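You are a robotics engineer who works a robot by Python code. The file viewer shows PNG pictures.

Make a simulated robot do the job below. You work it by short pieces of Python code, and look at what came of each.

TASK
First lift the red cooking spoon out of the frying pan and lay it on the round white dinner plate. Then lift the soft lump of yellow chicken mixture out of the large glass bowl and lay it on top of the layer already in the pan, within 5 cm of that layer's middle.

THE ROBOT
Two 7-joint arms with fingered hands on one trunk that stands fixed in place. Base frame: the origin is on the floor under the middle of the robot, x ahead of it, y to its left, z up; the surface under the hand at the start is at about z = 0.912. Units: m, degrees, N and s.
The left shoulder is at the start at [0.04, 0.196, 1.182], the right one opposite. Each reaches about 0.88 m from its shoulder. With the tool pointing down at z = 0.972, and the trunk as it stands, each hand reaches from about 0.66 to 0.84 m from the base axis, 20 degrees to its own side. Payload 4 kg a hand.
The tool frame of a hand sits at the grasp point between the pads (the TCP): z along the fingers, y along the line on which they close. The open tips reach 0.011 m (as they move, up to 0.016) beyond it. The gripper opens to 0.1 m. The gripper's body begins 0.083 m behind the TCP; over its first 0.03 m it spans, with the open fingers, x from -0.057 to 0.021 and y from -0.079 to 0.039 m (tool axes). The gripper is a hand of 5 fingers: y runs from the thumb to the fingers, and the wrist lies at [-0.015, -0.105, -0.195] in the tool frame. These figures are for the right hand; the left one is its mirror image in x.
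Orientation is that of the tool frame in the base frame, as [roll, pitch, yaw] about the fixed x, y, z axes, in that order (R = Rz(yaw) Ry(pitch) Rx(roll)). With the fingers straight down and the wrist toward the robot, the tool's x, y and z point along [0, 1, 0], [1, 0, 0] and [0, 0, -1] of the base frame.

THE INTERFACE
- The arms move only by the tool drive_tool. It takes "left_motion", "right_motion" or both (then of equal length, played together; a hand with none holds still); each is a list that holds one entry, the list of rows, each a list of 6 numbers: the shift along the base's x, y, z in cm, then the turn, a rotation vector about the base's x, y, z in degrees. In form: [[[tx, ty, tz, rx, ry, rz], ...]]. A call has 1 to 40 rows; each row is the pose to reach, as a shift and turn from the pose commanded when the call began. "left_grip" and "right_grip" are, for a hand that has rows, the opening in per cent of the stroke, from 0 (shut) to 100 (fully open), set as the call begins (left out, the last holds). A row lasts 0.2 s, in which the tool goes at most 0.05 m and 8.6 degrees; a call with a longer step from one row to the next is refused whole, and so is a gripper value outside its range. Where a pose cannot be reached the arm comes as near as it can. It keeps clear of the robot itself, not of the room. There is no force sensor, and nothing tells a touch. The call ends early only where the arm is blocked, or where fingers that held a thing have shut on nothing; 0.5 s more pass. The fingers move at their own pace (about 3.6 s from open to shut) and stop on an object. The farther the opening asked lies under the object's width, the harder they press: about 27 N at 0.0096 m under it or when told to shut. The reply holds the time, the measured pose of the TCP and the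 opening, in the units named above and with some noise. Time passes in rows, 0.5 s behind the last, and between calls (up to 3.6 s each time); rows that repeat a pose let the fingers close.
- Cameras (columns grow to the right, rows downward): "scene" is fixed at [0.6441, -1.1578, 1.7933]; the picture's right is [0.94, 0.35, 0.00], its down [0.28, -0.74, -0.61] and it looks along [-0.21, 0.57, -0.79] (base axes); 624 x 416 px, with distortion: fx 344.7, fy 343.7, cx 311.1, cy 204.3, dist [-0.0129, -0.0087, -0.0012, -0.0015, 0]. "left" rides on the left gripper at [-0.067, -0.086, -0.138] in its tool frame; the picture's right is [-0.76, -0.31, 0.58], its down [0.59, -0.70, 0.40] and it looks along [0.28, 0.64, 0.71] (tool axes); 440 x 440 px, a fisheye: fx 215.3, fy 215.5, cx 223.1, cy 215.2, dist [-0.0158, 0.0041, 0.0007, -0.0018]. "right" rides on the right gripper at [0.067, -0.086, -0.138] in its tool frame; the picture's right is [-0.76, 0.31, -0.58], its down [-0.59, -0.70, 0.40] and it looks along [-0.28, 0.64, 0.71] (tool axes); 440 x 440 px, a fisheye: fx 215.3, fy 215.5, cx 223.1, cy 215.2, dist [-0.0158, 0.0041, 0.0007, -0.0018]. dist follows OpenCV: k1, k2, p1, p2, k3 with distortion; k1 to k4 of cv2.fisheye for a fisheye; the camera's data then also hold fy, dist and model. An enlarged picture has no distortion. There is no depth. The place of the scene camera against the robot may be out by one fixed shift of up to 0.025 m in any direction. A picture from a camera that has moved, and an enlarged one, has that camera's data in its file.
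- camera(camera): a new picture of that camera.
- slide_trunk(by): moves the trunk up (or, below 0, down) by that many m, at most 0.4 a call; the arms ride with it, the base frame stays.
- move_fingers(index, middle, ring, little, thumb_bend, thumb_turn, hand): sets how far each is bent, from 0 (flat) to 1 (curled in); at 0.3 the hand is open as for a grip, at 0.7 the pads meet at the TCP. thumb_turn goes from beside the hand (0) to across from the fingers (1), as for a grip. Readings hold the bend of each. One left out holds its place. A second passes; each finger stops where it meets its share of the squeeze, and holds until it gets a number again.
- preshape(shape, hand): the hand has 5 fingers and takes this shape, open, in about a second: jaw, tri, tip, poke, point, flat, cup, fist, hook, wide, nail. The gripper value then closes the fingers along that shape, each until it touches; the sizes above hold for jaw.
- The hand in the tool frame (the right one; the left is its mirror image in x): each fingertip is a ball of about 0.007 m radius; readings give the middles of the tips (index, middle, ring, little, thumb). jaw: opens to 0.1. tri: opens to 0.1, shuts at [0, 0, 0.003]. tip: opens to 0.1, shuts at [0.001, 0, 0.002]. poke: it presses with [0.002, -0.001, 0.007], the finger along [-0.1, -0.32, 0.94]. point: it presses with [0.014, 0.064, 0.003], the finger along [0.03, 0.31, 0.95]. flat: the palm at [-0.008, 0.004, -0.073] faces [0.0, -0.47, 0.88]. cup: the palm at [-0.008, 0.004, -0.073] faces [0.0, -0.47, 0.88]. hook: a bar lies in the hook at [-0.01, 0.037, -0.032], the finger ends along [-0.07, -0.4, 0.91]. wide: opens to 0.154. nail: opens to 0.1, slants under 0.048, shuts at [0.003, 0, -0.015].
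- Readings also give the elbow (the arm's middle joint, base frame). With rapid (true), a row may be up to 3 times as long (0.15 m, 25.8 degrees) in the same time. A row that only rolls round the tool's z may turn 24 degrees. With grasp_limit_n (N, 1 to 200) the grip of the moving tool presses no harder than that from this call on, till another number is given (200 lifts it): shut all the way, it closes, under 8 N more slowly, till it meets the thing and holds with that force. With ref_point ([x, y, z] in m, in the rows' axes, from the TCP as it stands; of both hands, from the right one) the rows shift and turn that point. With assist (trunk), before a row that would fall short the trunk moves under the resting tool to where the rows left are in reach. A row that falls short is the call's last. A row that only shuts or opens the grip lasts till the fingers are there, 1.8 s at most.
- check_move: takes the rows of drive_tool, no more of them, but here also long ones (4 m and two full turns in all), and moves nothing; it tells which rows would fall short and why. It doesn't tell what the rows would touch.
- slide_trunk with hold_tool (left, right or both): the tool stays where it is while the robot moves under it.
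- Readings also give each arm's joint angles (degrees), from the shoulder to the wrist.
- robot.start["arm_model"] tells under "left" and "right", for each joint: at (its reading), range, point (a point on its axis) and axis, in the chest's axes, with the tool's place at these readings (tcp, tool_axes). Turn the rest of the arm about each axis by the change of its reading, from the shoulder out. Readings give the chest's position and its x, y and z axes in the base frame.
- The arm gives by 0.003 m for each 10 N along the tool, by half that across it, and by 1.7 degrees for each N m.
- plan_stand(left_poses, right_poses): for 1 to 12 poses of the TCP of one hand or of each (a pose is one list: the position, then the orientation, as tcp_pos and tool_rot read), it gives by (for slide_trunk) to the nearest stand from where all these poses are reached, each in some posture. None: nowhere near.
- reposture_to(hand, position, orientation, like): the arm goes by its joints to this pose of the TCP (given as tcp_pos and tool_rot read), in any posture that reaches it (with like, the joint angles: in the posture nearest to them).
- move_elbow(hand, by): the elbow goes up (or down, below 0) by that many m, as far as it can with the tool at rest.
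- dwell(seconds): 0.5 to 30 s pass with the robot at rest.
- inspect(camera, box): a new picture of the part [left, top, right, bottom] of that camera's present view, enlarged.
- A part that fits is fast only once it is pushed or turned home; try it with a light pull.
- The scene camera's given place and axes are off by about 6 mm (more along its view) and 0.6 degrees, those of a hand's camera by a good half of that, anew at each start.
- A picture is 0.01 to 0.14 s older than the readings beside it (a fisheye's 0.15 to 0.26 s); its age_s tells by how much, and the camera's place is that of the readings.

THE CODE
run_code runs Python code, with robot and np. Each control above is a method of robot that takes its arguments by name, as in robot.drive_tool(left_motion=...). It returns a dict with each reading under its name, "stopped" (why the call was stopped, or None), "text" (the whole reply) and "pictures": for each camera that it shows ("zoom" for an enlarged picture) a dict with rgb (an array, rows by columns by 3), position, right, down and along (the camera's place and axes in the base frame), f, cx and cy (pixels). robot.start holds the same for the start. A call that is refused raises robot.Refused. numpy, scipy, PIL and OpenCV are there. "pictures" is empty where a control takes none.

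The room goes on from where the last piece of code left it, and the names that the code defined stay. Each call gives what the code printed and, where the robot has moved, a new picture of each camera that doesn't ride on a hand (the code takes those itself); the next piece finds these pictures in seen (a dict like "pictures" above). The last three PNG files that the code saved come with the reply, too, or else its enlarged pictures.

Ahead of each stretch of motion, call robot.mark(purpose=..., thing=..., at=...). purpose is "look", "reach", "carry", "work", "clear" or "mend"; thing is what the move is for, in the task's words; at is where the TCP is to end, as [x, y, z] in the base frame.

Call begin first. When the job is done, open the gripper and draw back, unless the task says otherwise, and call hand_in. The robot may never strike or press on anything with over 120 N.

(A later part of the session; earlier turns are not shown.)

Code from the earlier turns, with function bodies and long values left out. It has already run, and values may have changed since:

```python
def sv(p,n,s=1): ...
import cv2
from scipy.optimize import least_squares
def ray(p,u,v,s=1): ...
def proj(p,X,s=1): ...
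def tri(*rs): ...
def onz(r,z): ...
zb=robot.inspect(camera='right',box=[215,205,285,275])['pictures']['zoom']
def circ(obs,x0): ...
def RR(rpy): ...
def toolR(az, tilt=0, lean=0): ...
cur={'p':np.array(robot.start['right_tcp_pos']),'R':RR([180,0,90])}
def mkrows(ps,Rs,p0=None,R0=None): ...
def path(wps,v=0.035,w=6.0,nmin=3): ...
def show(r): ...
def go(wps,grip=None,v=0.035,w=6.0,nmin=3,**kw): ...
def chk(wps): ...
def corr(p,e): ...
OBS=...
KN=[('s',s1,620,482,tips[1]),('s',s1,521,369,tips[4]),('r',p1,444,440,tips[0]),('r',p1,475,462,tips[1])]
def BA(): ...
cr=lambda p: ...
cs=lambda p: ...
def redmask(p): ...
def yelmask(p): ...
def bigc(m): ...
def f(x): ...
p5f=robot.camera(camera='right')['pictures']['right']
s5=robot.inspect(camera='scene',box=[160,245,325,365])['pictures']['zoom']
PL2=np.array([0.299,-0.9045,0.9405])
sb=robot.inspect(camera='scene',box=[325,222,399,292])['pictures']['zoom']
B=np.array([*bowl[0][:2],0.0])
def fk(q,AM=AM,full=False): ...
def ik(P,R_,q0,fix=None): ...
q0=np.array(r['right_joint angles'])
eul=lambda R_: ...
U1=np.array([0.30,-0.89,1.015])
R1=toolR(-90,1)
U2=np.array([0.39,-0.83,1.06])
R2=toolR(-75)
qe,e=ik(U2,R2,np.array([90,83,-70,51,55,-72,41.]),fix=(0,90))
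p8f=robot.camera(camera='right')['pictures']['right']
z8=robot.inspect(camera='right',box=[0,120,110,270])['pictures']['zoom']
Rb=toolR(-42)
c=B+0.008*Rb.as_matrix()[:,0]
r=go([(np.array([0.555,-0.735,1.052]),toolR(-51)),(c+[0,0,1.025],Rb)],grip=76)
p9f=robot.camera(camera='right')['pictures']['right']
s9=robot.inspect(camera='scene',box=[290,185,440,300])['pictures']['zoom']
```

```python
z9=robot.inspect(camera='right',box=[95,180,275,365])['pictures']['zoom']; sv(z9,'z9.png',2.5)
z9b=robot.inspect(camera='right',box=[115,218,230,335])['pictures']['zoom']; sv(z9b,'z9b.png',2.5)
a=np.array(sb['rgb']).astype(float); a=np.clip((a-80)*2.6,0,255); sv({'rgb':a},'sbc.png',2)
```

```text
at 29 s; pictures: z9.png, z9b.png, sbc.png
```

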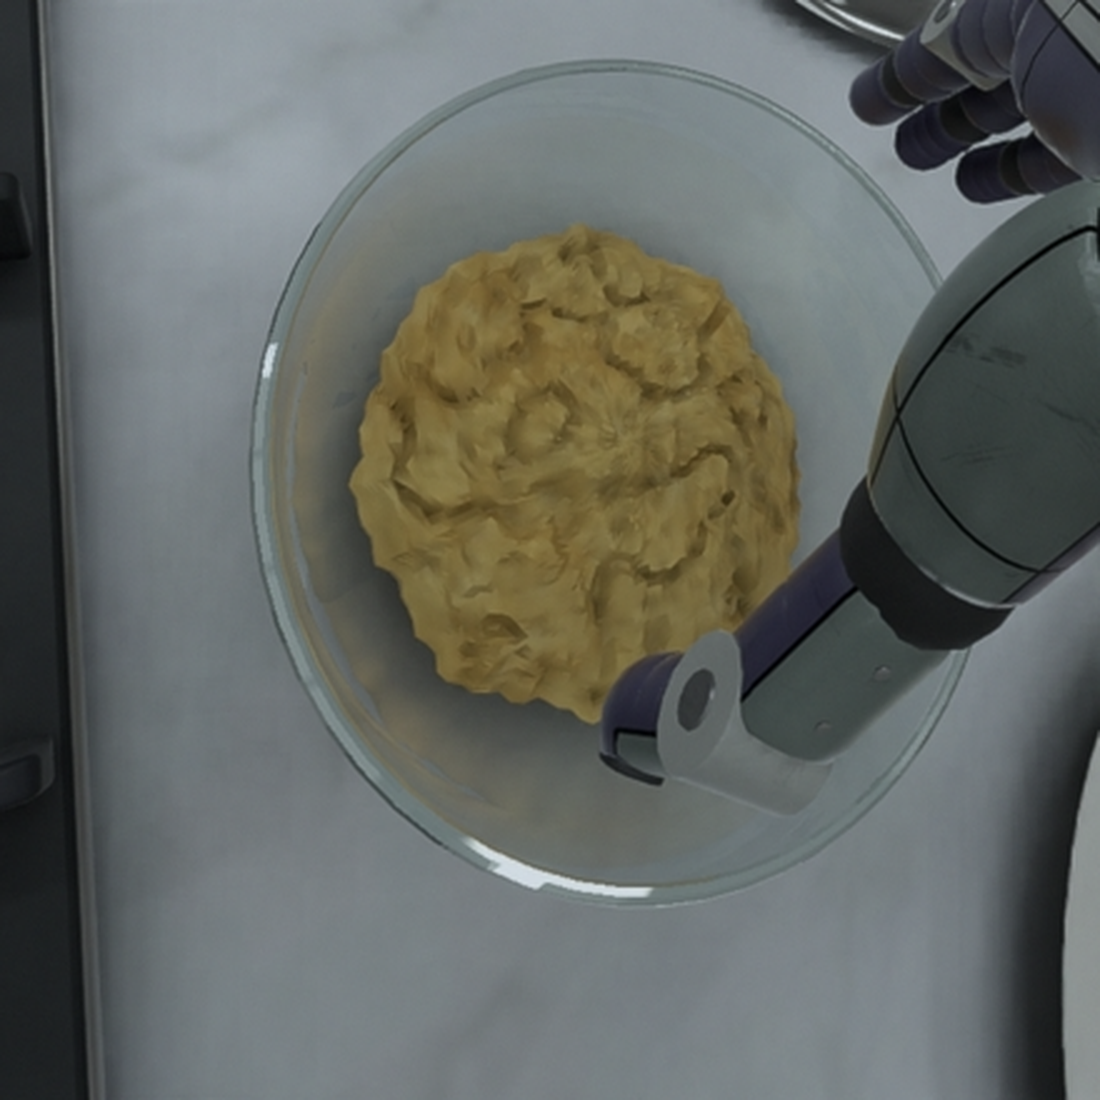

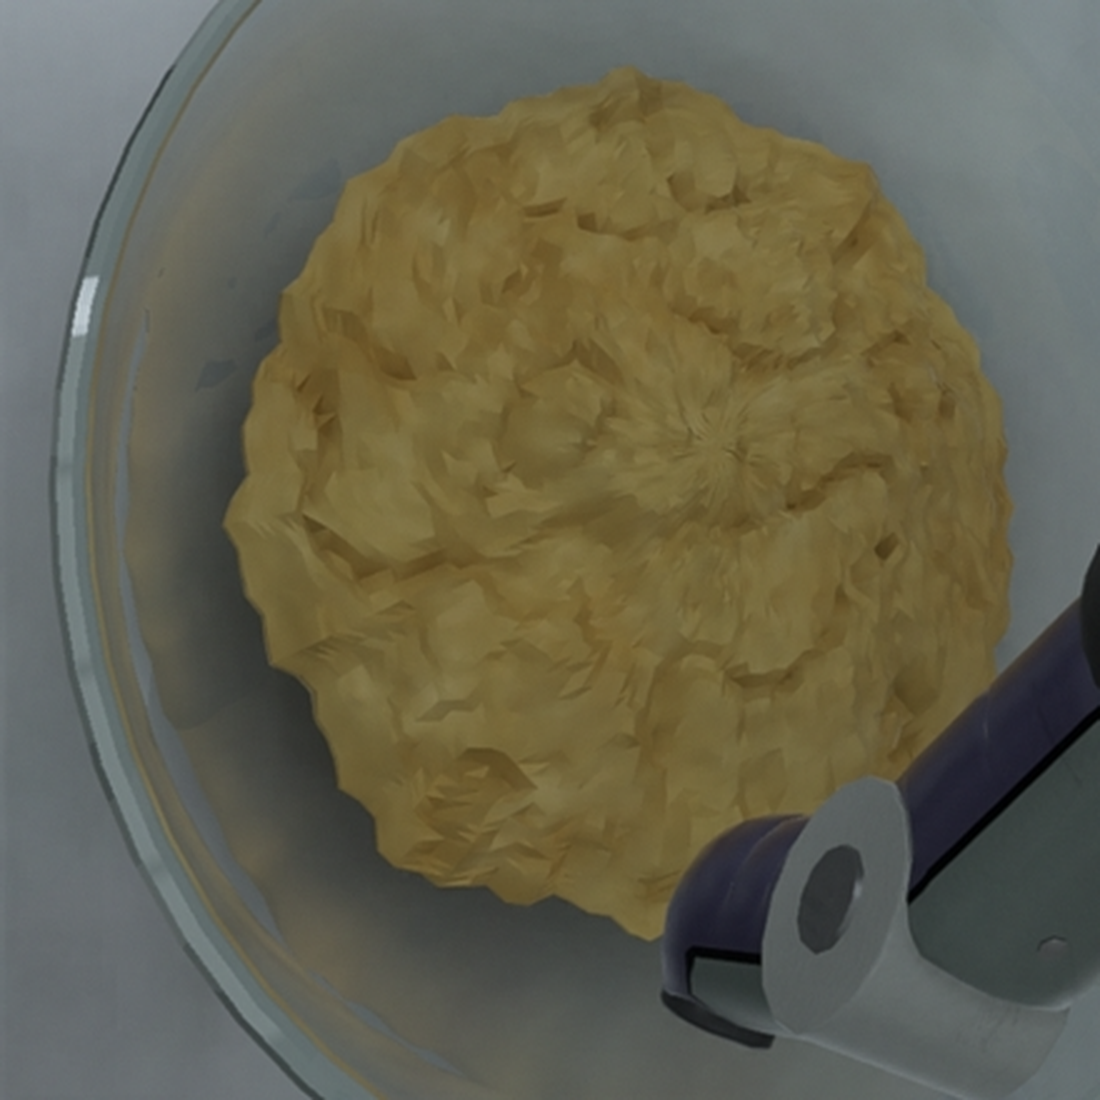

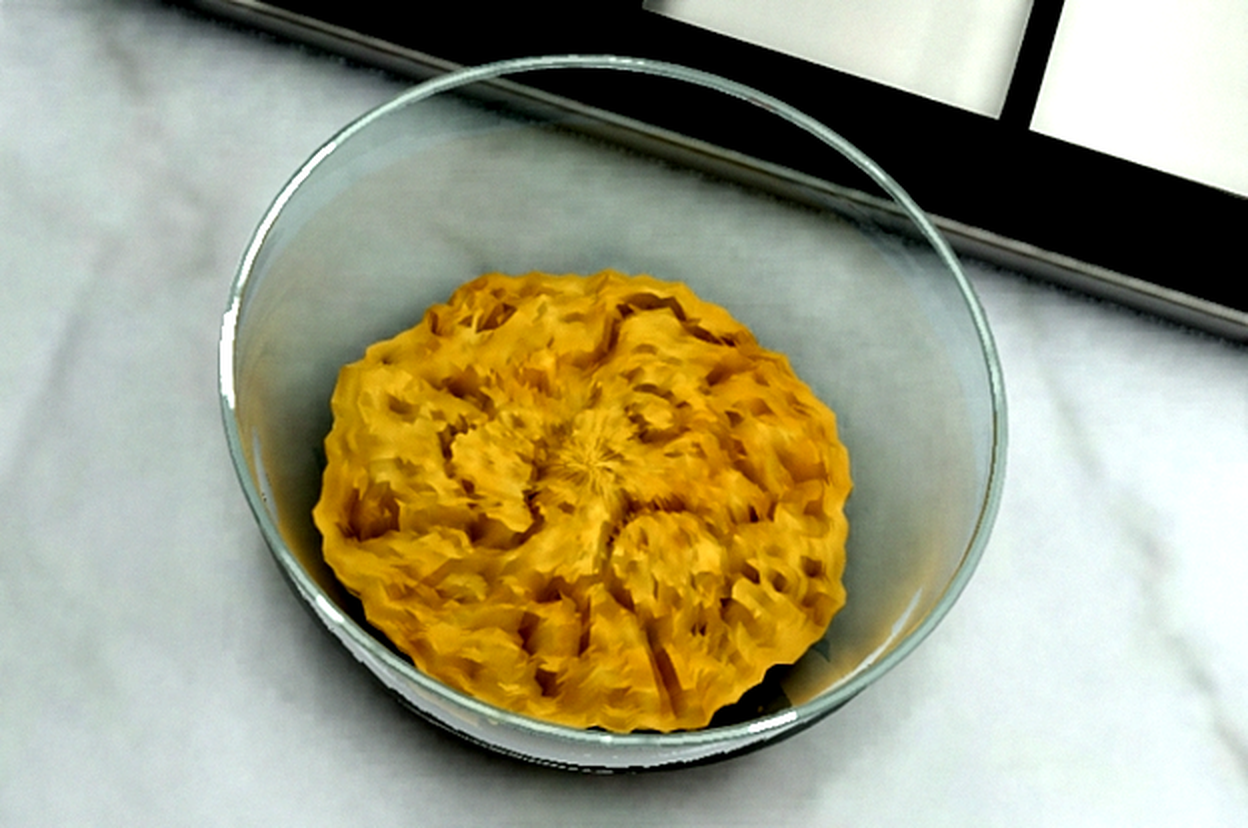

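```python
T=np.array(r['right_tcp_pos']);Rm=RR(r['right_tool_rot']); r9=r
rr=robot.camera(camera='right'); print({k:rr.get(k) for k in ('right_tcp_pos','right_tool_rot','right_fingertips')})
tips9=T+Rm.apply(r['right_fingertips'])
print(proj(cs(s9),tips9,2),proj(cr(z9),tips9,2.5))
OBS['pole']=[('r',z9b,720*.8,442*.8),('s',sb,592,463),('r',z8,38,692)]
OBS['speck']=[('r',p5f,40,594),('s',s5,863,179),('r',p8f,271,599)]
OBS['riv5']=[('r',p5f,449,516),('s',s5,447,295)]
KN+= [('s',s9,757,578,tips9[0]),('s',s9,711,604,tips9[1]),('s',s9,670,620,tips9[2]),('s',s9,631,595,tips9[3]),('r',z9,878*.8,98*.8,tips9[0]),('r',z9,922*.8,143*.8,tips9[1]),('r',z9,983*.8,176*.8,tips9[2])]
E,X=BA()
rimobs=[(cs(sb),2,[(226,370),(590,61),(1000,410),(640,740),(330,146),(880,175),(930,625),(330,610)]),(cr(z9),2.5,[(600,65),(269,362),(261,480),(310,670),(490,858),(620,895),(850,808),(850,165),(400,150)]),(cr(z8),2,[(10,451),(205,513),(336,655),(250,780),(100,850)]),(cr(zb),2,[(345,220),(298,345),(290,450),(305,575),(550,133)])]
bowl=circ(rimobs,[.6,-.7,1.0,.09]);print('bowl',bowl)
bc=bowl[0][:2]
# silhouettes: radius of tangent rays vs height
for p,s_,pts in [(cs(sb),2,[(600,771),(500,757),(700,762),(420,722)]),(cr(zb),2,[(192,540),(205,430),(200,650),(250,325)])]:
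    for u,v in pts:
        print([round(np.linalg.norm(onz(ray(p,u,v,s_),z)[:2]-bc),3) for z in (0.912,0.92,0.93,0.94,0.95,0.96,0.97)])
rs=[]
for p,flt in ((cs(sb),lambda u,v:v<355 and not(u<280 and v>325)),(cr(z9b),lambda u,v:not(u>258 and v>268)),(cr(z8),lambda u,v:u>2 and not(u>65 and v>365))):
    cc=bigc(yelmask(p))
    rs+=[ray(p,u,v) for u,v in cc[::5] if flt(u,v)]
O=np.array([a for a,b in rs]);D=np.array([b for a,b in rs])
def fe(x):
    s_=np.array([x[3],x[3],x[4]]);o=(O-x[:3])/s_;d=D/s_;d/=np.linalg.norm(d,axis=1)[:,None]
    return (np.linalg.norm(np.cross(o,d),axis=1)-1)*0.06
s=least_squares(fe,[.61,-.69,.935,.06,.02]);print('ellipsoid',s.x,np.std(s.fun))
```

```text
{'right_tcp_pos': None, 'right_tool_rot': None, 'right_fingertips': None}
[[742.5561 564.3173]
 [701.2458 594.8251]
 [659.6367 607.0631]
 [627.1807 588.1362]
 [533.5114 293.618 ]] [[ 872.6923   90.1112]
 [ 918.1125  136.9108]
 [ 978.0105  174.8907]
 [1086.5634  184.5918]
 [ 645.9791  705.2339]]
{'r': array([ 0.0017,  0.0016, -0.0052,  0.0027, -0.0055, -0.0048]), 'l': array([-0.0017,  0.    ,  0.0036,  0.0009, -0.0035,  0.002 ]), 's': array([ 0.0012,  0.0031,  0.0089,  0.0024, -0.0004, -0.0115])} 14.558977018370332
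riv1 [ 0.4917 -0.2227  1.0137]
riv2 [ 0.4575 -0.2667  1.0259]
junc [ 0.5096 -0.1996  1.0057]
neck [ 0.5378 -0.164   0.9928]
tipA [ 0.5199 -0.055   0.9832]
tipC [ 0.5136 -0.1072  0.9681]
hob [ 0.3017 -0.5779  0.9168]
spriv1 [ 0.3745 -1.0864  0.9248]
spriv2 [ 0.3194 -1.0895  0.924 ]
pole [ 0.6118 -0.687   0.9462]
speck [ 0.4093 -0.7879  0.9273]
riv5 [ 0.2939 -0.9012  0.9602]
bowl (array([ 0.6113, -0.6882,  0.986 ,  0.0863]), np.float64(0.0033427928153032666))
[np.float64(0.06), np.float64(0.063), np.float64(0.068), np.float64(0.072), np.float64(0.077), np.float64(0.081), np.float64(0.086)]
[np.float64(0.061), np.float64(0.065), np.float64(0.069), np.float64(0.074), np.float64(0.078), np.float64(0.083), np.float64(0.088)]
[np.float64(0.062), np.float64(0.065), np.float64(0.069), np.float64(0.072), np.float64(0.076), np.float64(0.08), np.float64(0.084)]
[np.float64(0.063), np.float64(0.066), np.float64(0.07), np.float64(0.075), np.float64(0.079), np.float64(0.084), np.float64(0.088)]
[np.float64(0.052), np.float64(0.057), np.float64(0.064), np.float64(0.071), np.float64(0.079), np.float64(0.087), np.float64(0.095)]
[np.float64(0.059), np.float64(0.062), np.float64(0.066), np.float64(0.071), np.float64(0.077), np.float64(0.084), np.float64(0.091)]
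[np.float64(0.049), np.float64(0.056), np.float64(0.064), np.float64(0.073), np.float64(0.081), np.float64(0.09), np.float64(0.098)]
[np.float64(0.073), np.float64(0.072), np.float64(0.072), np.float64(0.074), np.float64(0.077), np.float64(0.081), np.float64(0.086)]
ellipsoid [ 0.6119 -0.6873  0.9309  0.0613  0.    ] 0.0017638331145107772
at 29 s; pictures: none, as the robot has not moved
```

```python
B=np.array([0.6117,-0.688,0]); c=B+0.008*Rb.as_matrix()[:,0]
robot.mark(purpose='reach',thing='lump of yellow chicken mixture',at=[float(x) for x in c+[0,0,0.932]])
r=go([(c+[0,0,0.99],Rb),(c+[0,0,0.949],Rb)],grip=67,v=0.02)
def look(tag=''):
    global pf,pz,sz
    pz=robot.inspect(camera='right',box=[100,150,300,370])['pictures']['zoom']; sv(pz,'pz.png',2.2)
    sz=robot.inspect(camera='scene',box=[305,205,420,295])['pictures']['zoom']; sv(sz,'sz.png',2)
look()
```

```text
stopped None
clock 30.4
right_tcp_pos [0.6187, -0.6827, 0.9488]
right_tool_rot [-179.8, -0.1, 48.1]
right_finger_gap 0.1031
right_bend [0.29, 0.29, 0.29, 0.28, 0.2, 0.98]
right_fingertips [[0.0062, 0.057, -0.0006], [-0.0114, 0.059, 0.003], [-0.0273, 0.059, -0.0014], [-0.0435, 0.0545, -0.0224], [0.0002, -0.0597, 0.0017]]
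right_joint angles [78.7, 55.1, -58.6, 32.8, 57.9, -57.6, 19.9]
right_elbow [0.256, -0.4622, 1.1419]
at 30 s; pictures: scene, pz.png, sz.png
```

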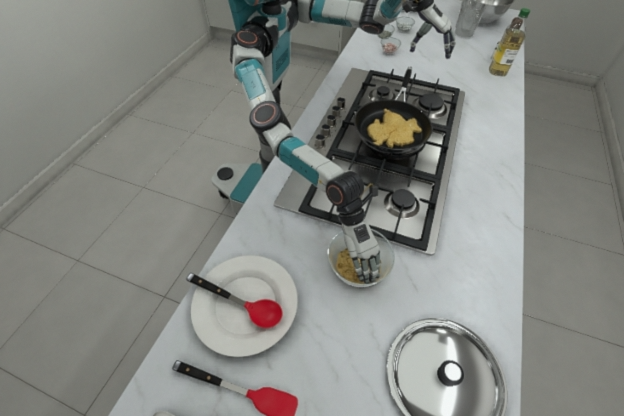

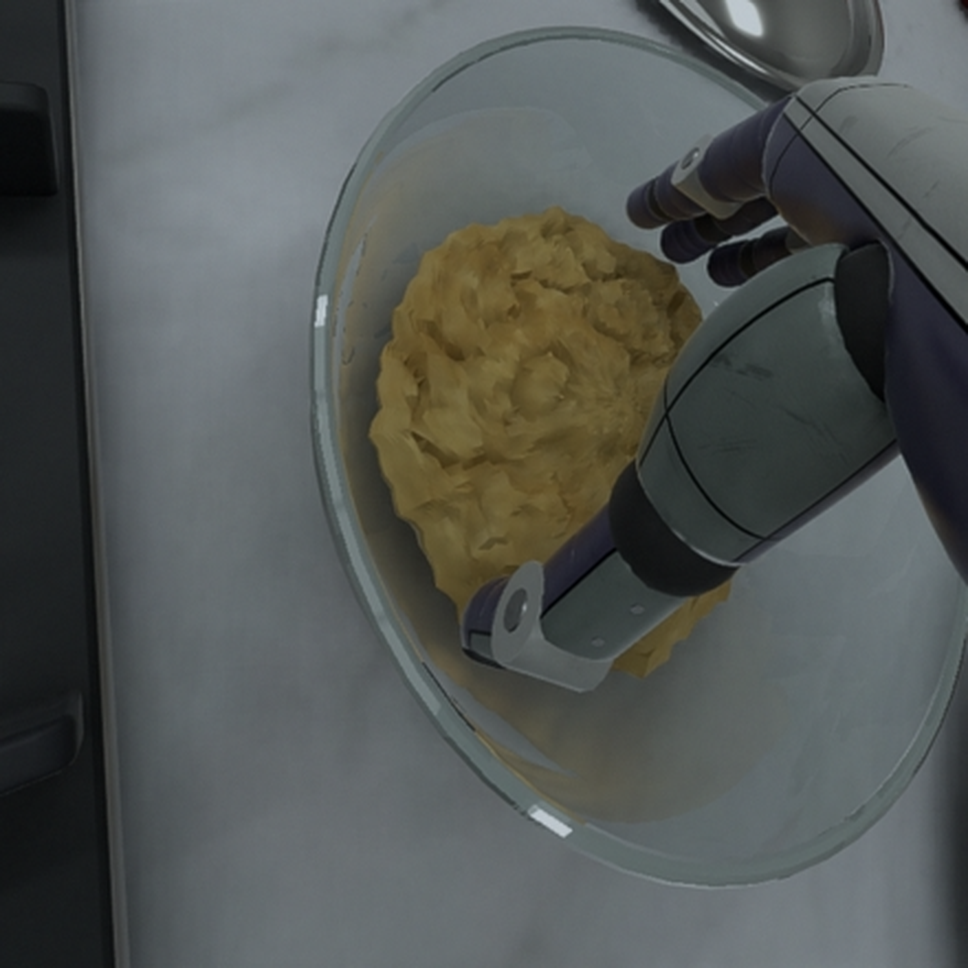

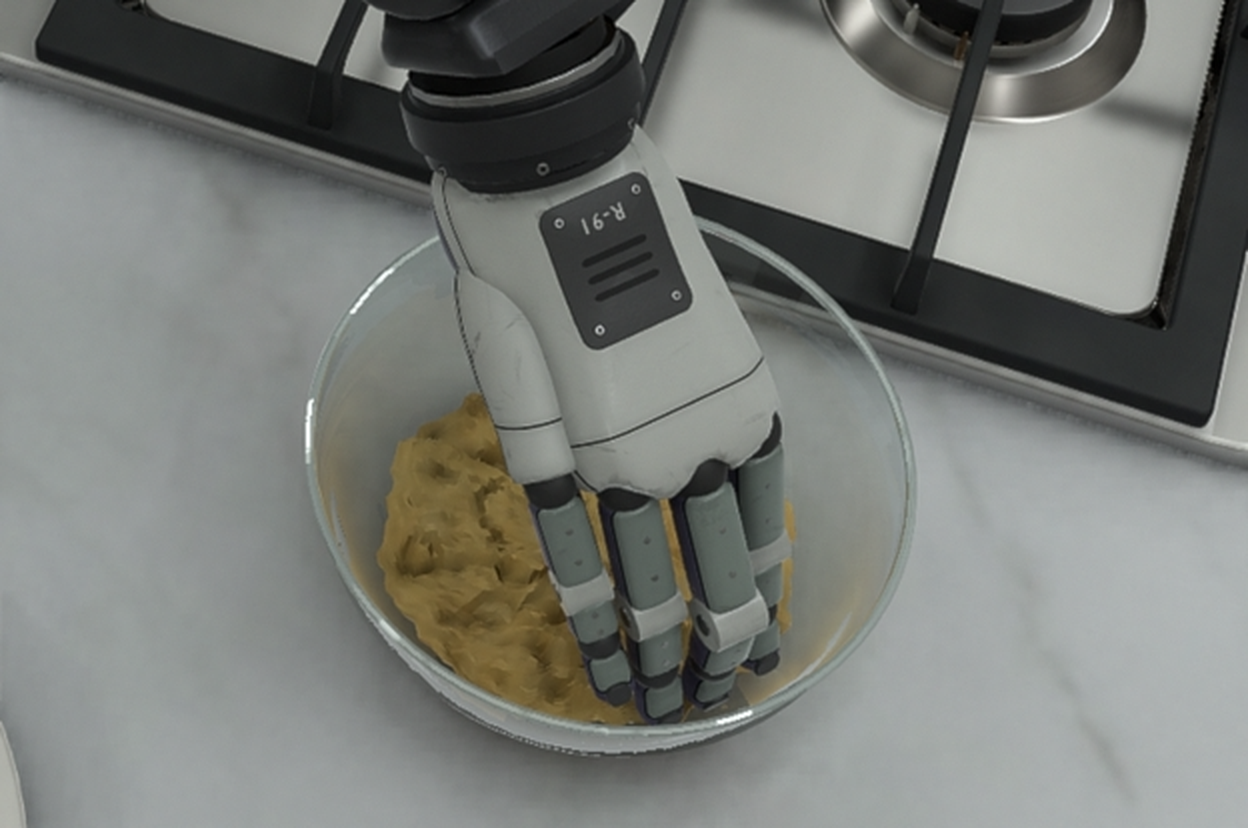

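```python
def rows(ds,**kw):
    r=robot.drive_tool(right_motion=[[[*map(float,d),0,0,0] for d in ds]],**kw)
    if r['stopped']: print(r['text']); cur['p']=np.array(r['right_tcp_pos'])
    else: cur['p']=cur['p']+np.array(ds[-1])/100; show(r)
    print('cmd',cur['p']); return r
r=rows([(0,0,-0.7),(0,0,-1.2),(0,0,-1.45),(0,0,-1.55)],right_grip=52,grasp_limit_n=14)
look()
```

```text
stopped None
clock 31.6
right_tcp_pos [0.617, -0.6824, 0.9349]
right_tool_rot [-180.0, -0.1, 48.0]
right_finger_gap 0.085
right_bend [0.37, 0.36, 0.37, 0.37, 0.4, 0.99]
right_fingertips [[0.0071, 0.0477, 0.0019], [-0.0104, 0.0492, 0.0041], [-0.0269, 0.0491, 0.0001], [-0.043, 0.0477, -0.0184], [-0.0003, -0.0387, 0.0034]]
right_joint angles [78.4, 55.6, -63.2, 32.9, 61.3, -55.1, 21.0]
right_elbow [0.2507, -0.4648, 1.1383]
cmd [ 0.6171 -0.6821  0.9335]
at 32 s; pictures: scene, pz.png, sz.png
```

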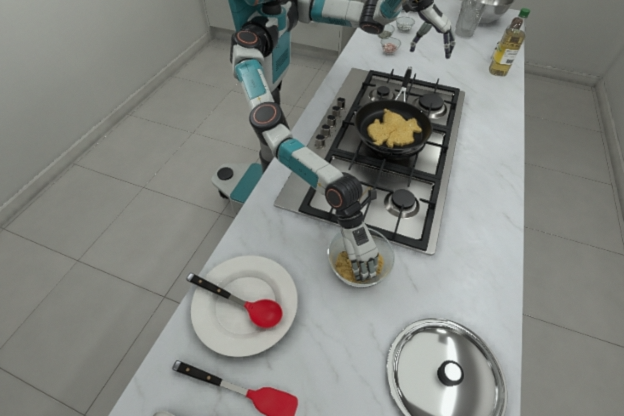

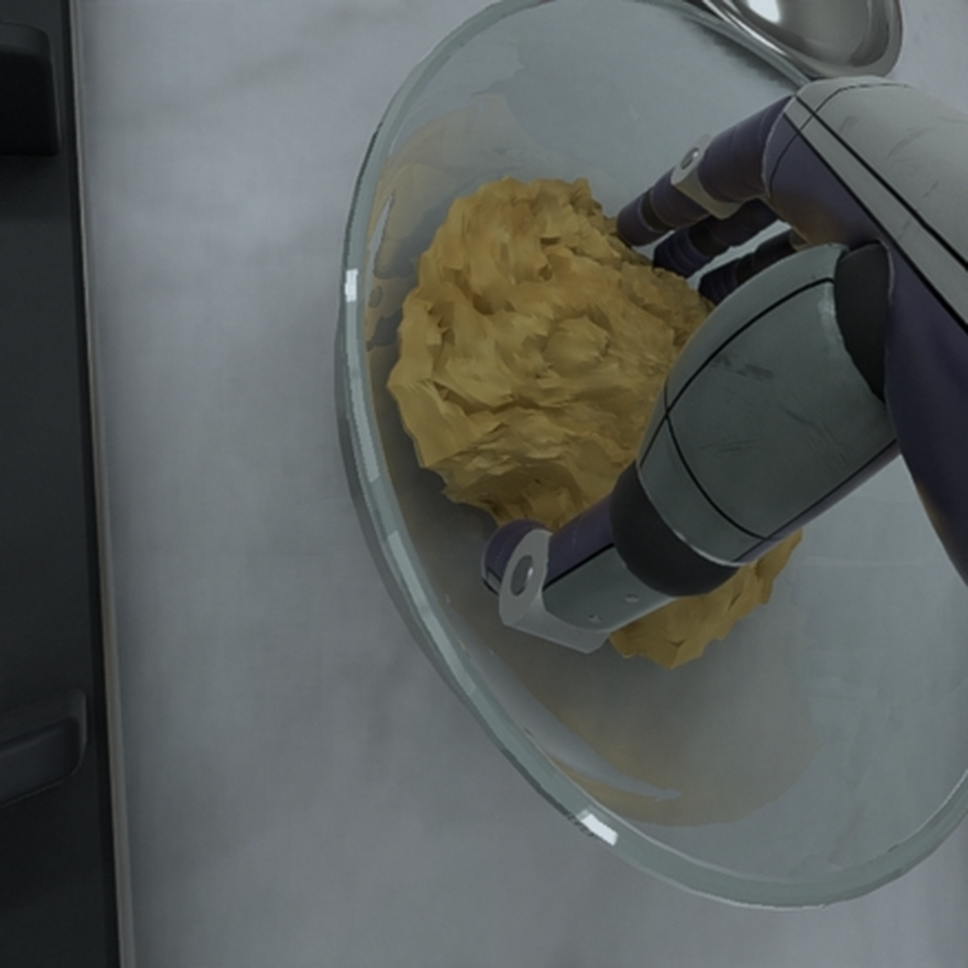

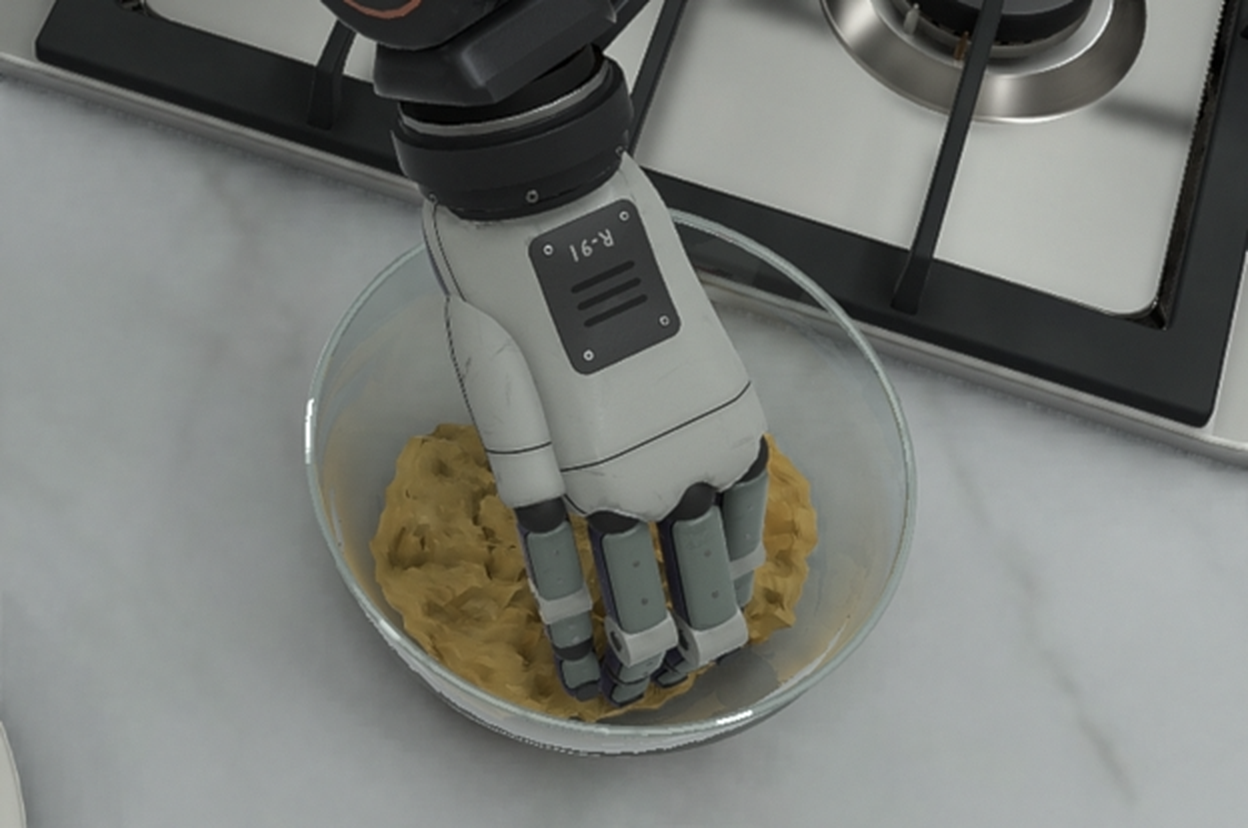

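```python
r=rows([(0,0,-0.2),(0,0,-0.35),(0,0,-0.45),(0,0,-0.5),(0,0,-0.5)],right_grip=30)
look()
print(r['text'])
```

```text
stopped None
clock 34.2
right_tcp_pos [0.6165, -0.6828, 0.931]
right_tool_rot [180.0, -0.1, 48.3]
right_finger_gap 0.0432
right_bend [0.5, 0.53, 0.52, 0.54, 0.58, 1.0]
right_fingertips [[0.0062, 0.0319, 0.0048], [-0.0107, 0.0282, 0.0022], [-0.0272, 0.0299, 0.0003], [-0.0425, 0.0294, -0.0121], [0.0007, -0.0204, 0.0008]]
right_joint angles [77.9, 55.4, -62.8, 32.5, 61.3, -54.4, 20.8]
right_elbow [0.2527, -0.4632, 1.1369]
cmd [ 0.6171 -0.6821  0.9285]
clock: 34.2
left_tcp_pos: [0.6249, -0.0319, 1.2144]
left_tool_rot: [-180.0, 0.0, 90.0]
left_finger_gap: 0.0997
left_shape: jaw
left_bend: [0.3, 0.3, 0.3, 0.3, 0.3, 0.98]
left_fingertips: [[-0.0054, 0.055, 0.0002], [0.0116, 0.057, 0.0041], [0.0276, 0.0589, 0.0005], [0.0429, 0.053, -0.0213], [-0.0005, -0.0584, 0.0029]]
left_joint angles: [92.7, 0.9, -42.9, 72.1, 35.4, -110.6, 43.4]
left_elbow: [0.3867, 0.183, 1.1977]
right_tcp_pos: [0.6165, -0.6828, 0.931]
right_tool_rot: [180.0, -0.1, 48.3]
right_finger_gap: 0.0432
right_shape: wide
right_bend: [0.5, 0.53, 0.52, 0.54, 0.58, 1.0]
right_fingertips: [[0.0062, 0.0319, 0.0048], [-0.0107, 0.0282, 0.0022], [-0.0272, 0.0299, 0.0003], [-0.0425, 0.0294, -0.0121], [0.0007, -0.0204, 0.0008]]
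right_joint angles: [77.9, 55.4, -62.8, 32.5, 61.3, -54.4, 20.8]
right_elbow: [0.2527, -0.4632, 1.1369]
right joints allow a turn about the tool's z of: [30.0, -20.0]
trunk travel left (down, up): [-0.381, 0.366]
chest position: [0.0215, -0.0003, 1.1845]
chest axes: [[0.9977, -0.0002, -0.0681], [0.0002, 1.0, -0.0002], [0.0681, 0.0001, 0.9977]]
at 34 s; pictures: scene, pz.png, sz.png
```

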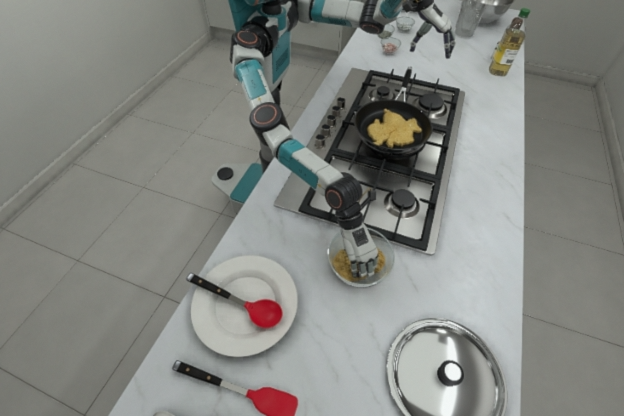

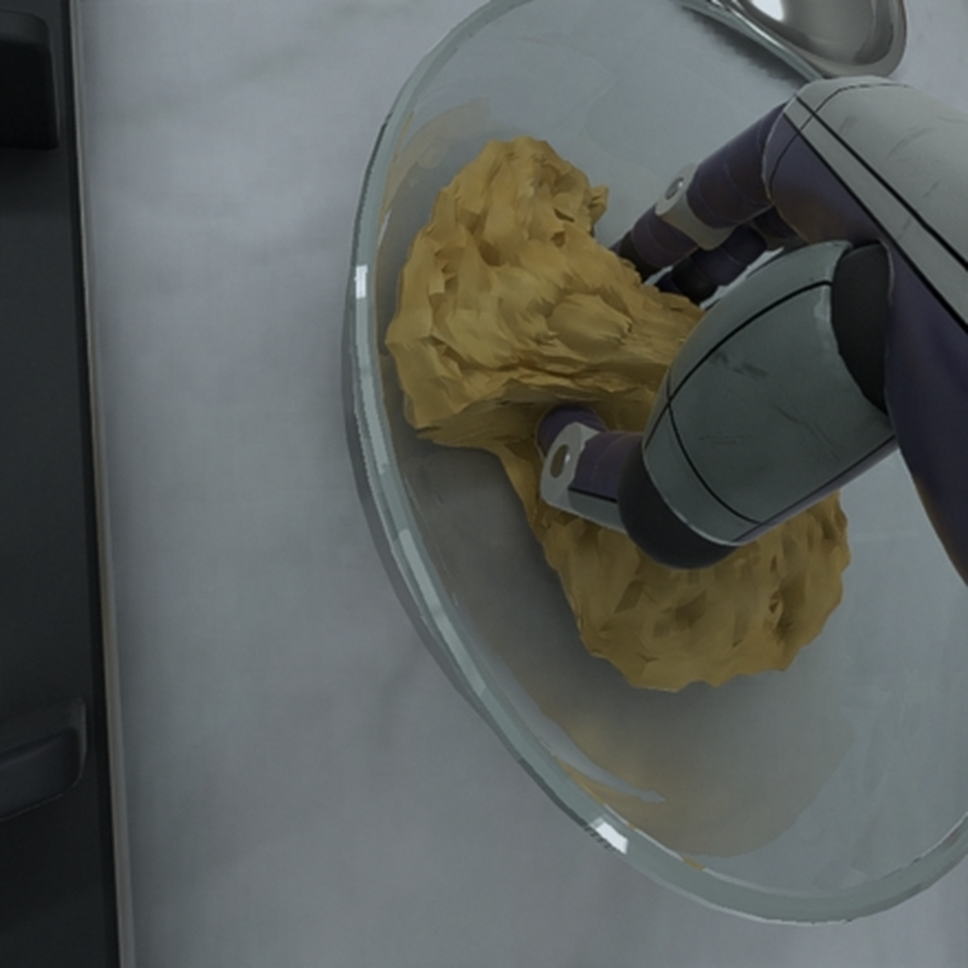

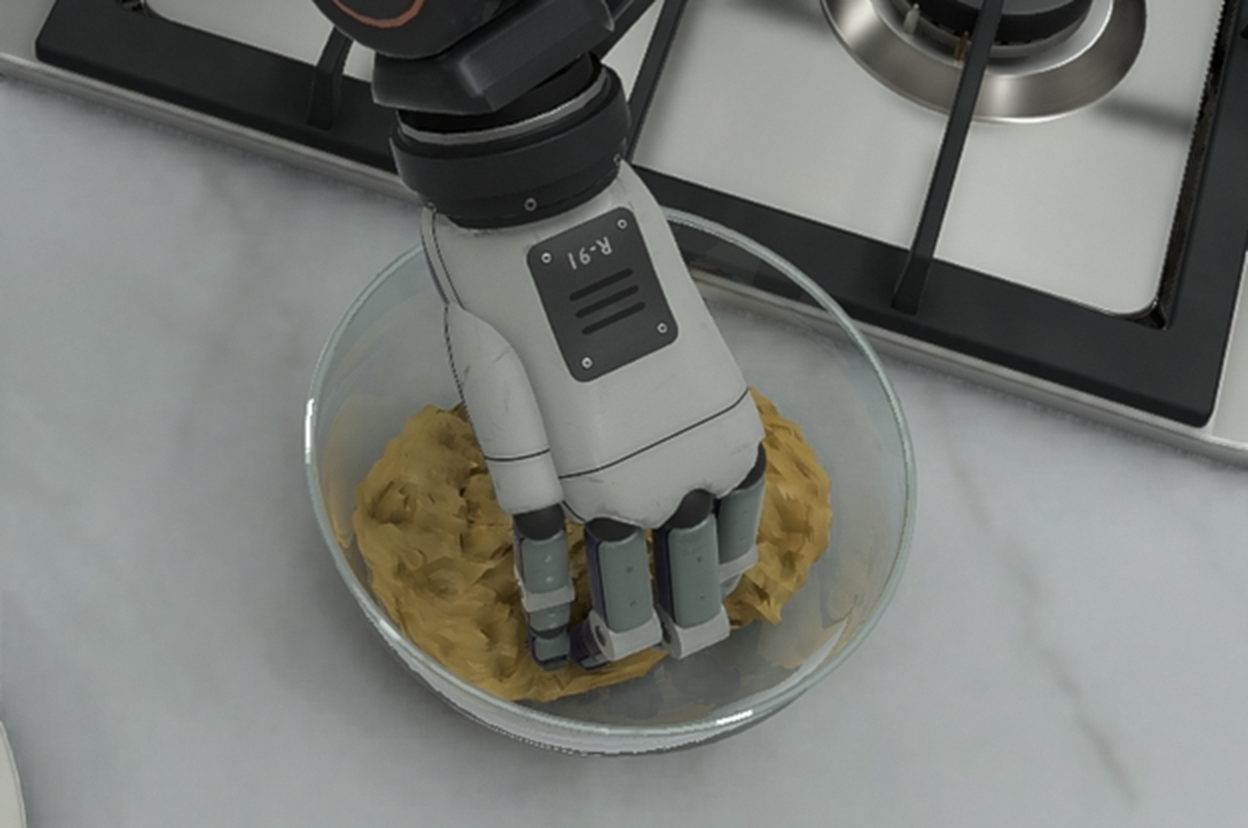

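```python
PANC=np.array([0.577,-0.149,0.0])
robot.mark(purpose='carry',thing='lump of yellow chicken mixture',at=[0.577,-0.142,1.0])
r=rows([(0,0,0.05),(0,0,0.1),(0,0,0.25),(0,0,0.6),(0,0,1.2),(0,0,2.0),(0,0,2.9),(0,0,3.7),(0,0,4.2)],right_grip=21)
look()
```

```text
stopped None
clock 37.0
right_tcp_pos [0.616, -0.6812, 0.9694]
right_tool_rot [-179.8, -0.1, 48.1]
right_finger_gap 0.0286
right_bend [0.56, 0.59, 0.59, 0.6, 0.6, 1.0]
right_fingertips [[0.0057, 0.0242, 0.0044], [-0.0118, 0.0218, 0.0031], [-0.0268, 0.0212, 0.0005], [-0.0429, 0.0236, -0.0126], [0.0005, -0.0207, 0.0026]]
right_joint angles [81.8, 56.4, -62.2, 34.4, 59.5, -59.3, 20.6]
right_elbow [0.2525, -0.4666, 1.1516]
cmd [ 0.6171 -0.6821  0.9705]
at 37 s; pictures: scene, pz.png, sz.png
```

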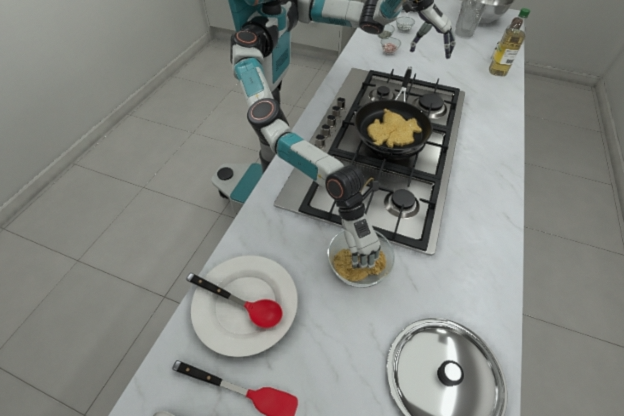

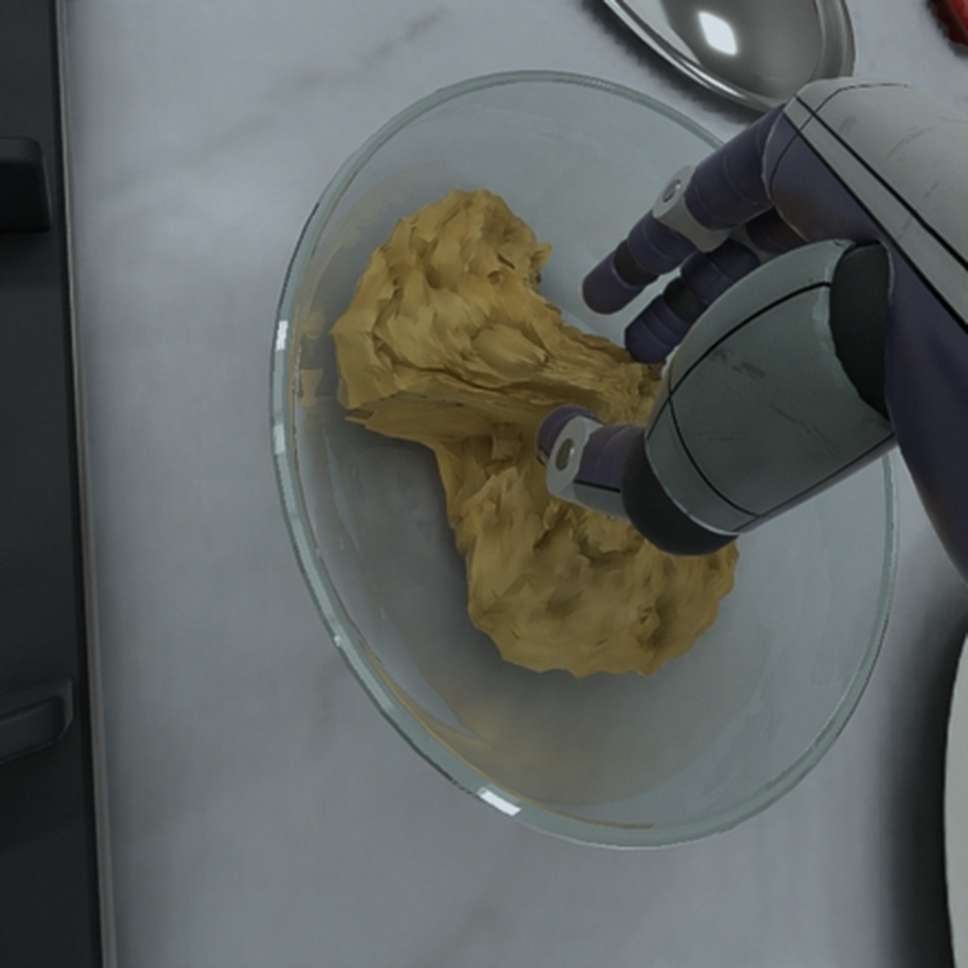

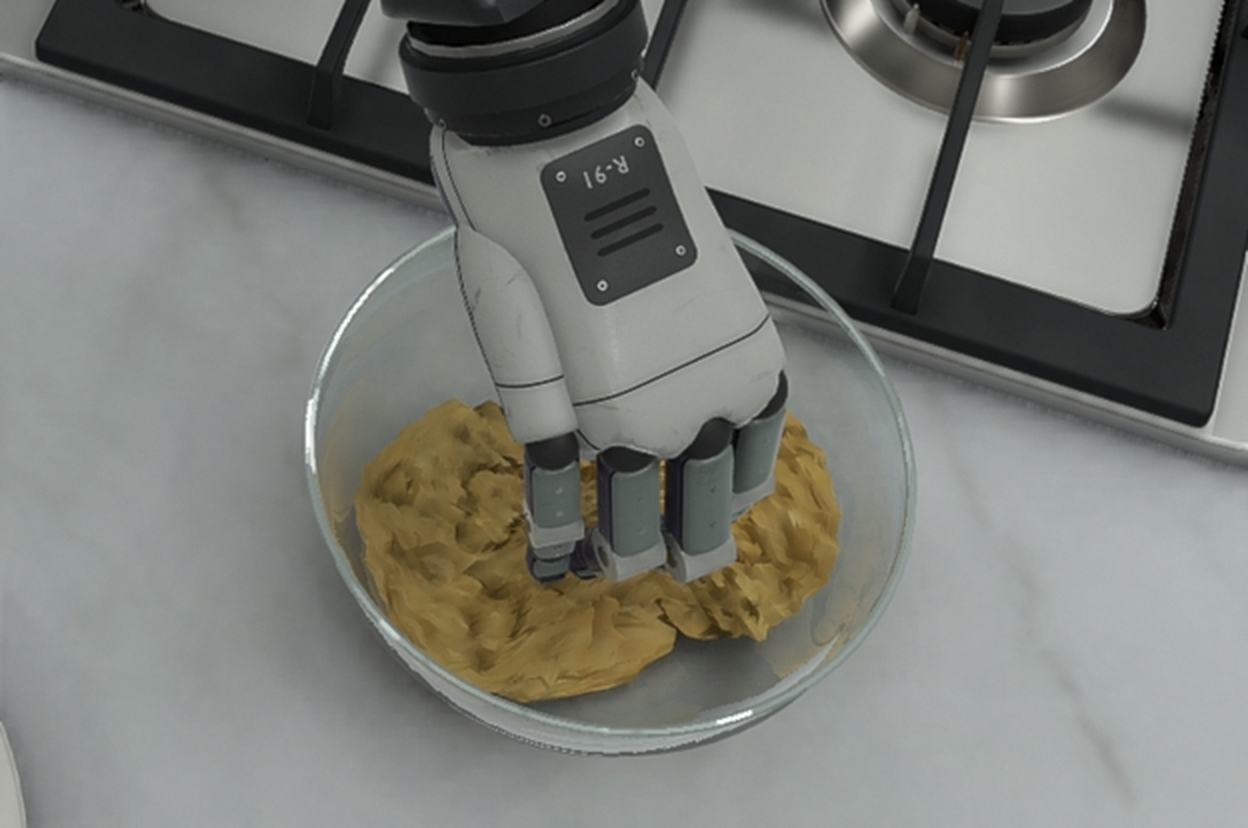

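```python
rA=r; TA=np.array(r['right_tcp_pos']);RA=RR(r['right_tool_rot'])
pA=robot.inspect(camera='right',box=[125,185,285,345])['pictures']['zoom']; sv(pA,'pA.png',2.5)
sA=robot.inspect(camera='scene',box=[327,238,396,290])['pictures']['zoom']; sv(sA,'sA.png',2)
# top-down rectified views in bowl frame (tool x up the page, tool y right) at given heights
ex,ey=Rb.as_matrix()[:,0],Rb.as_matrix()[:,1]
def rect(p,z,n=400,h=0.1):
    g=np.linspace(-h,h,n);Y,Xx=np.meshgrid(g,-g)
    W=B+[0,0,z]+Xx.reshape(-1,1)*ex+Y.reshape(-1,1)*ey
    uv=proj(p,W).reshape(n,n,2).astype('float32')
    im=cv2.remap(np.array(p['rgb']).astype('uint8'),uv[...,0],uv[...,1],cv2.INTER_CUBIC)
    im=np.clip(im*1.5,0,255).astype('uint8')
    for a in range(0,n,n//10):
        for b in range(0,n,n//10): cv2.circle(im,(a,b),2 if (a,b)!=(n//2,n//2) else 4,(255,0,0),-1)
    return im
im=np.vstack([np.hstack([rect(p,z) for z in (0.92,0.935,0.95)]) for p in (cr(pA),cs(sA))]); sv({'rgb':im},'rect.png')
```

```text
at 37 s; pictures: pA.png, sA.png, rect.png
```

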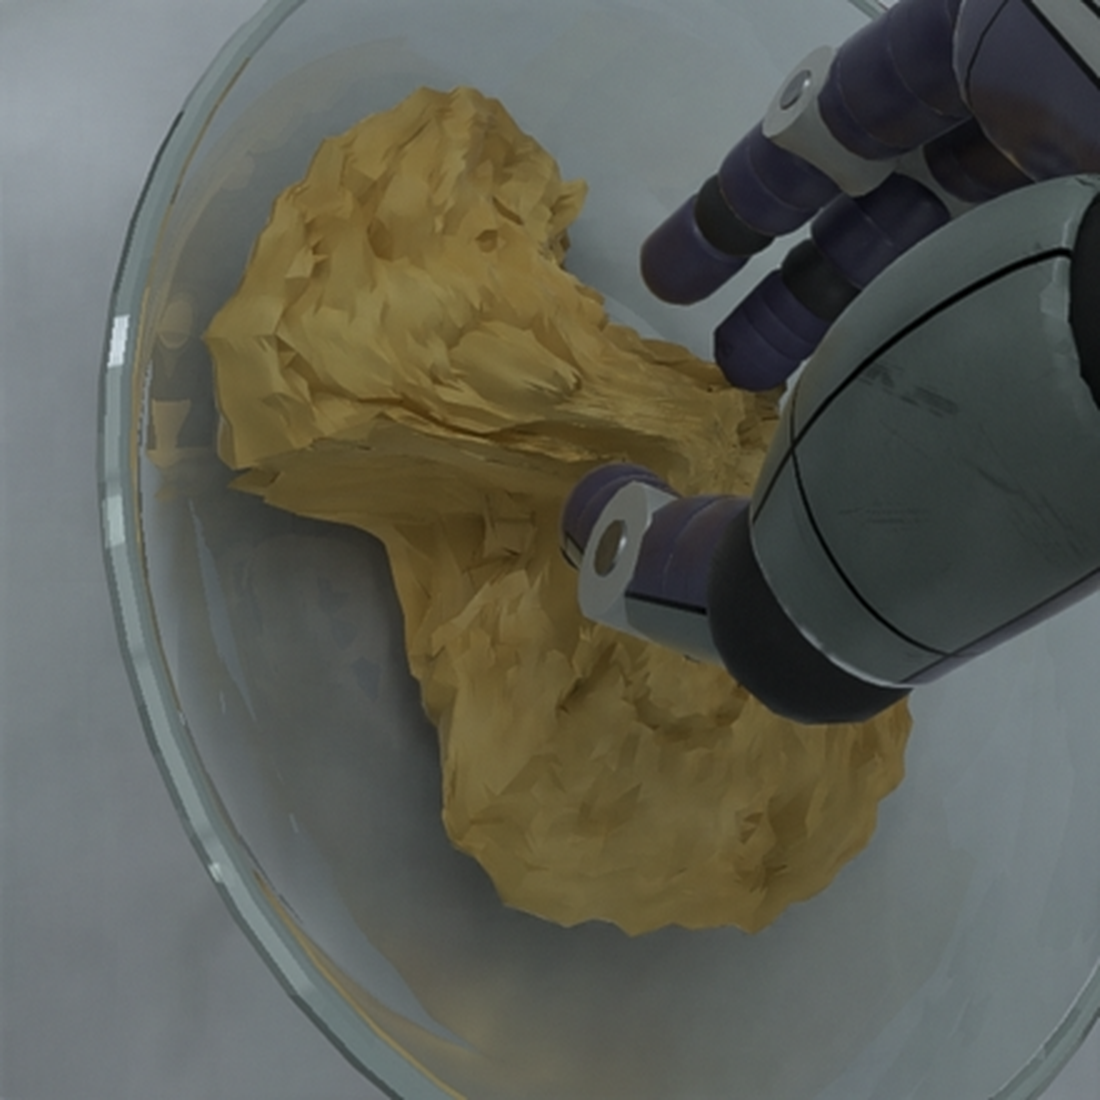

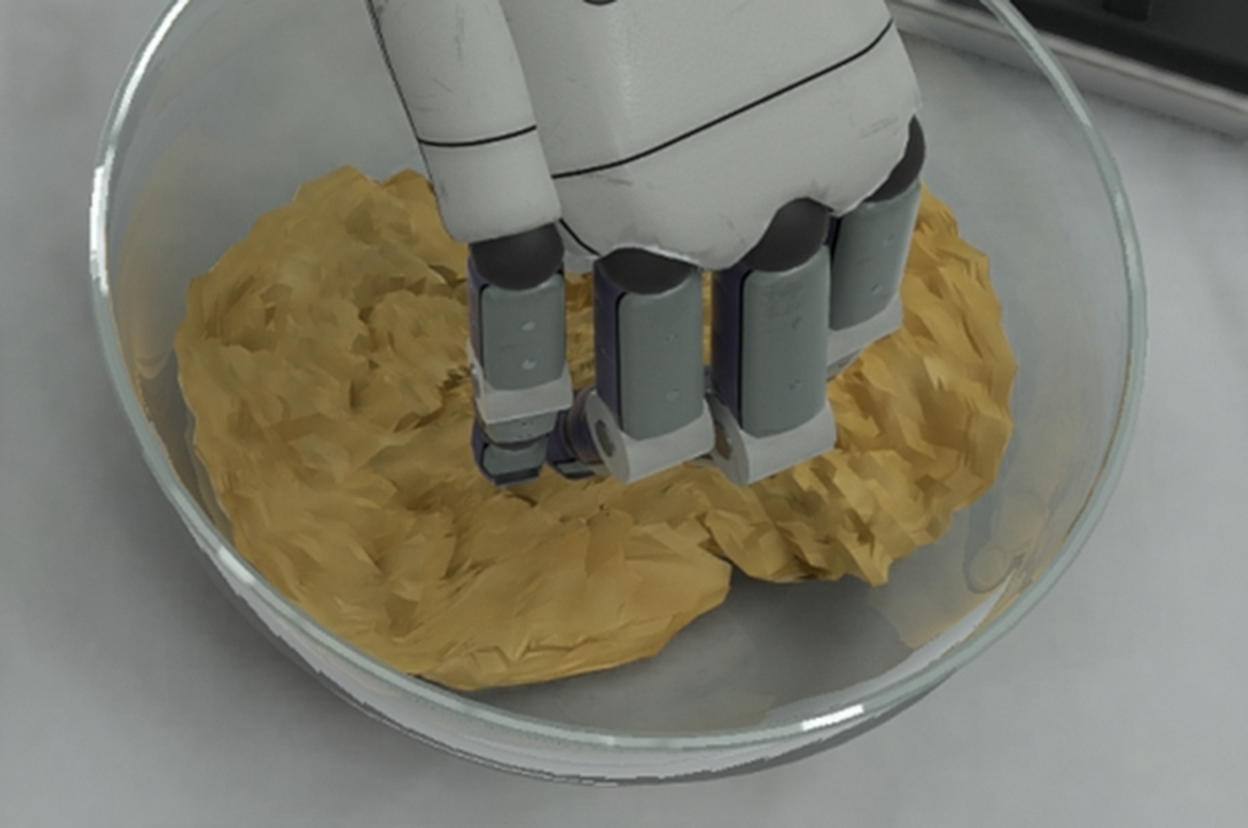

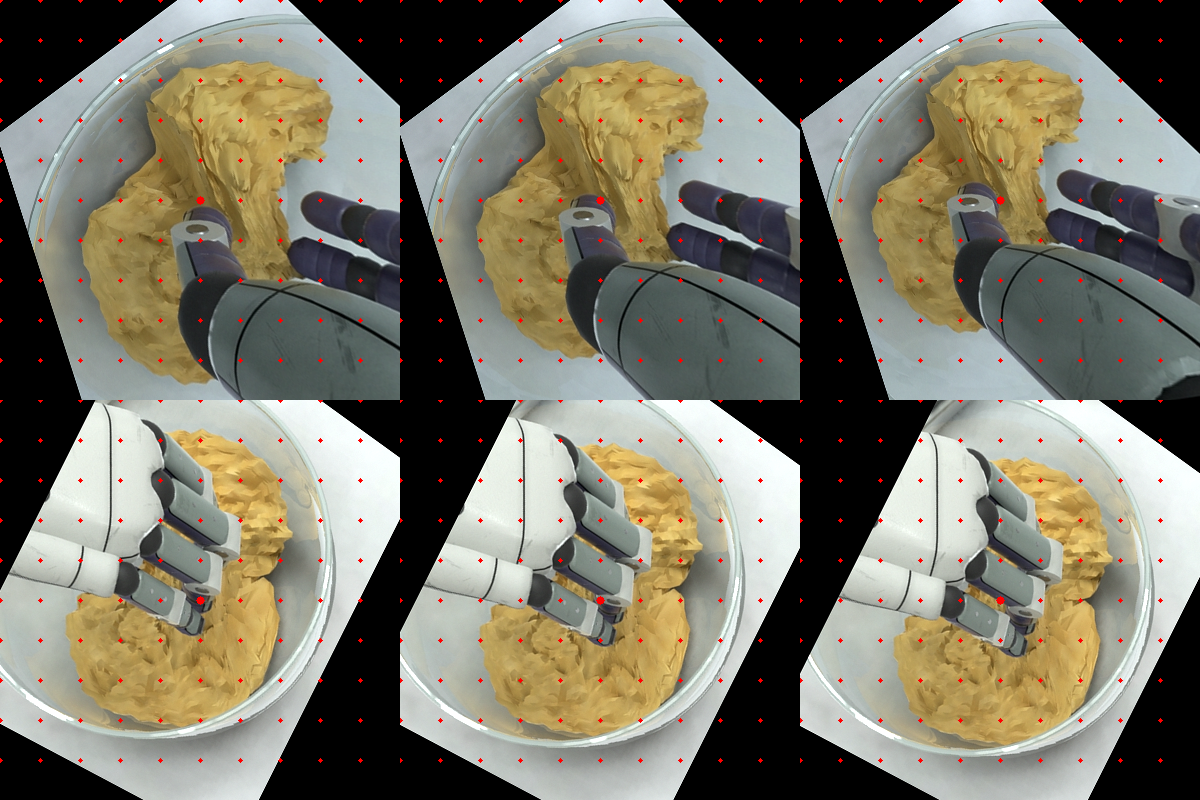

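```python
Rb2=toolR(-42,-4); c2=B+0.009*ex
robot.mark(purpose='mend',thing='lump of yellow chicken mixture',at=[float(x) for x in c2+[0,0,0.925]])
zs_=[0.970,0.969,0.968,0.967,0.965,0.962,0.957,0.950,0.943,0.937,0.933,0.931]
ps=[c2+[0,0,z] for z in zs_]; Rs=[toolR(-42,-4*min(1,(i+1)/6)) for i in range(len(ps))]
r=robot.drive_tool(right_motion=[mkrows(ps,Rs)],right_grip=58,grasp_limit_n=20); show(r)
if not r['stopped']: cur['p']=ps[-1];cur['R']=Rs[-1]
print(cur['p']); look()
```

```text
stopped None
clock 39.8
right_tcp_pos [0.6152, -0.6812, 0.9334]
right_tool_rot [-179.9, -3.8, 48.3]
right_finger_gap 0.0869
right_bend [0.35, 0.35, 0.35, 0.35, 0.35, 0.99]
right_fingertips [[0.0062, 0.0508, 0.0019], [-0.0104, 0.051, 0.0044], [-0.0277, 0.0516, 0.0002], [-0.0436, 0.0506, -0.0178], [-0.0013, -0.0487, 0.0026]]
right_joint angles [76.5, 56.2, -59.3, 32.8, 63.2, -54.1, 19.6]
right_elbow [0.2503, -0.4662, 1.1337]
[ 0.6177 -0.6813  0.931 ]
at 40 s; pictures: scene, pz.png, sz.png
```

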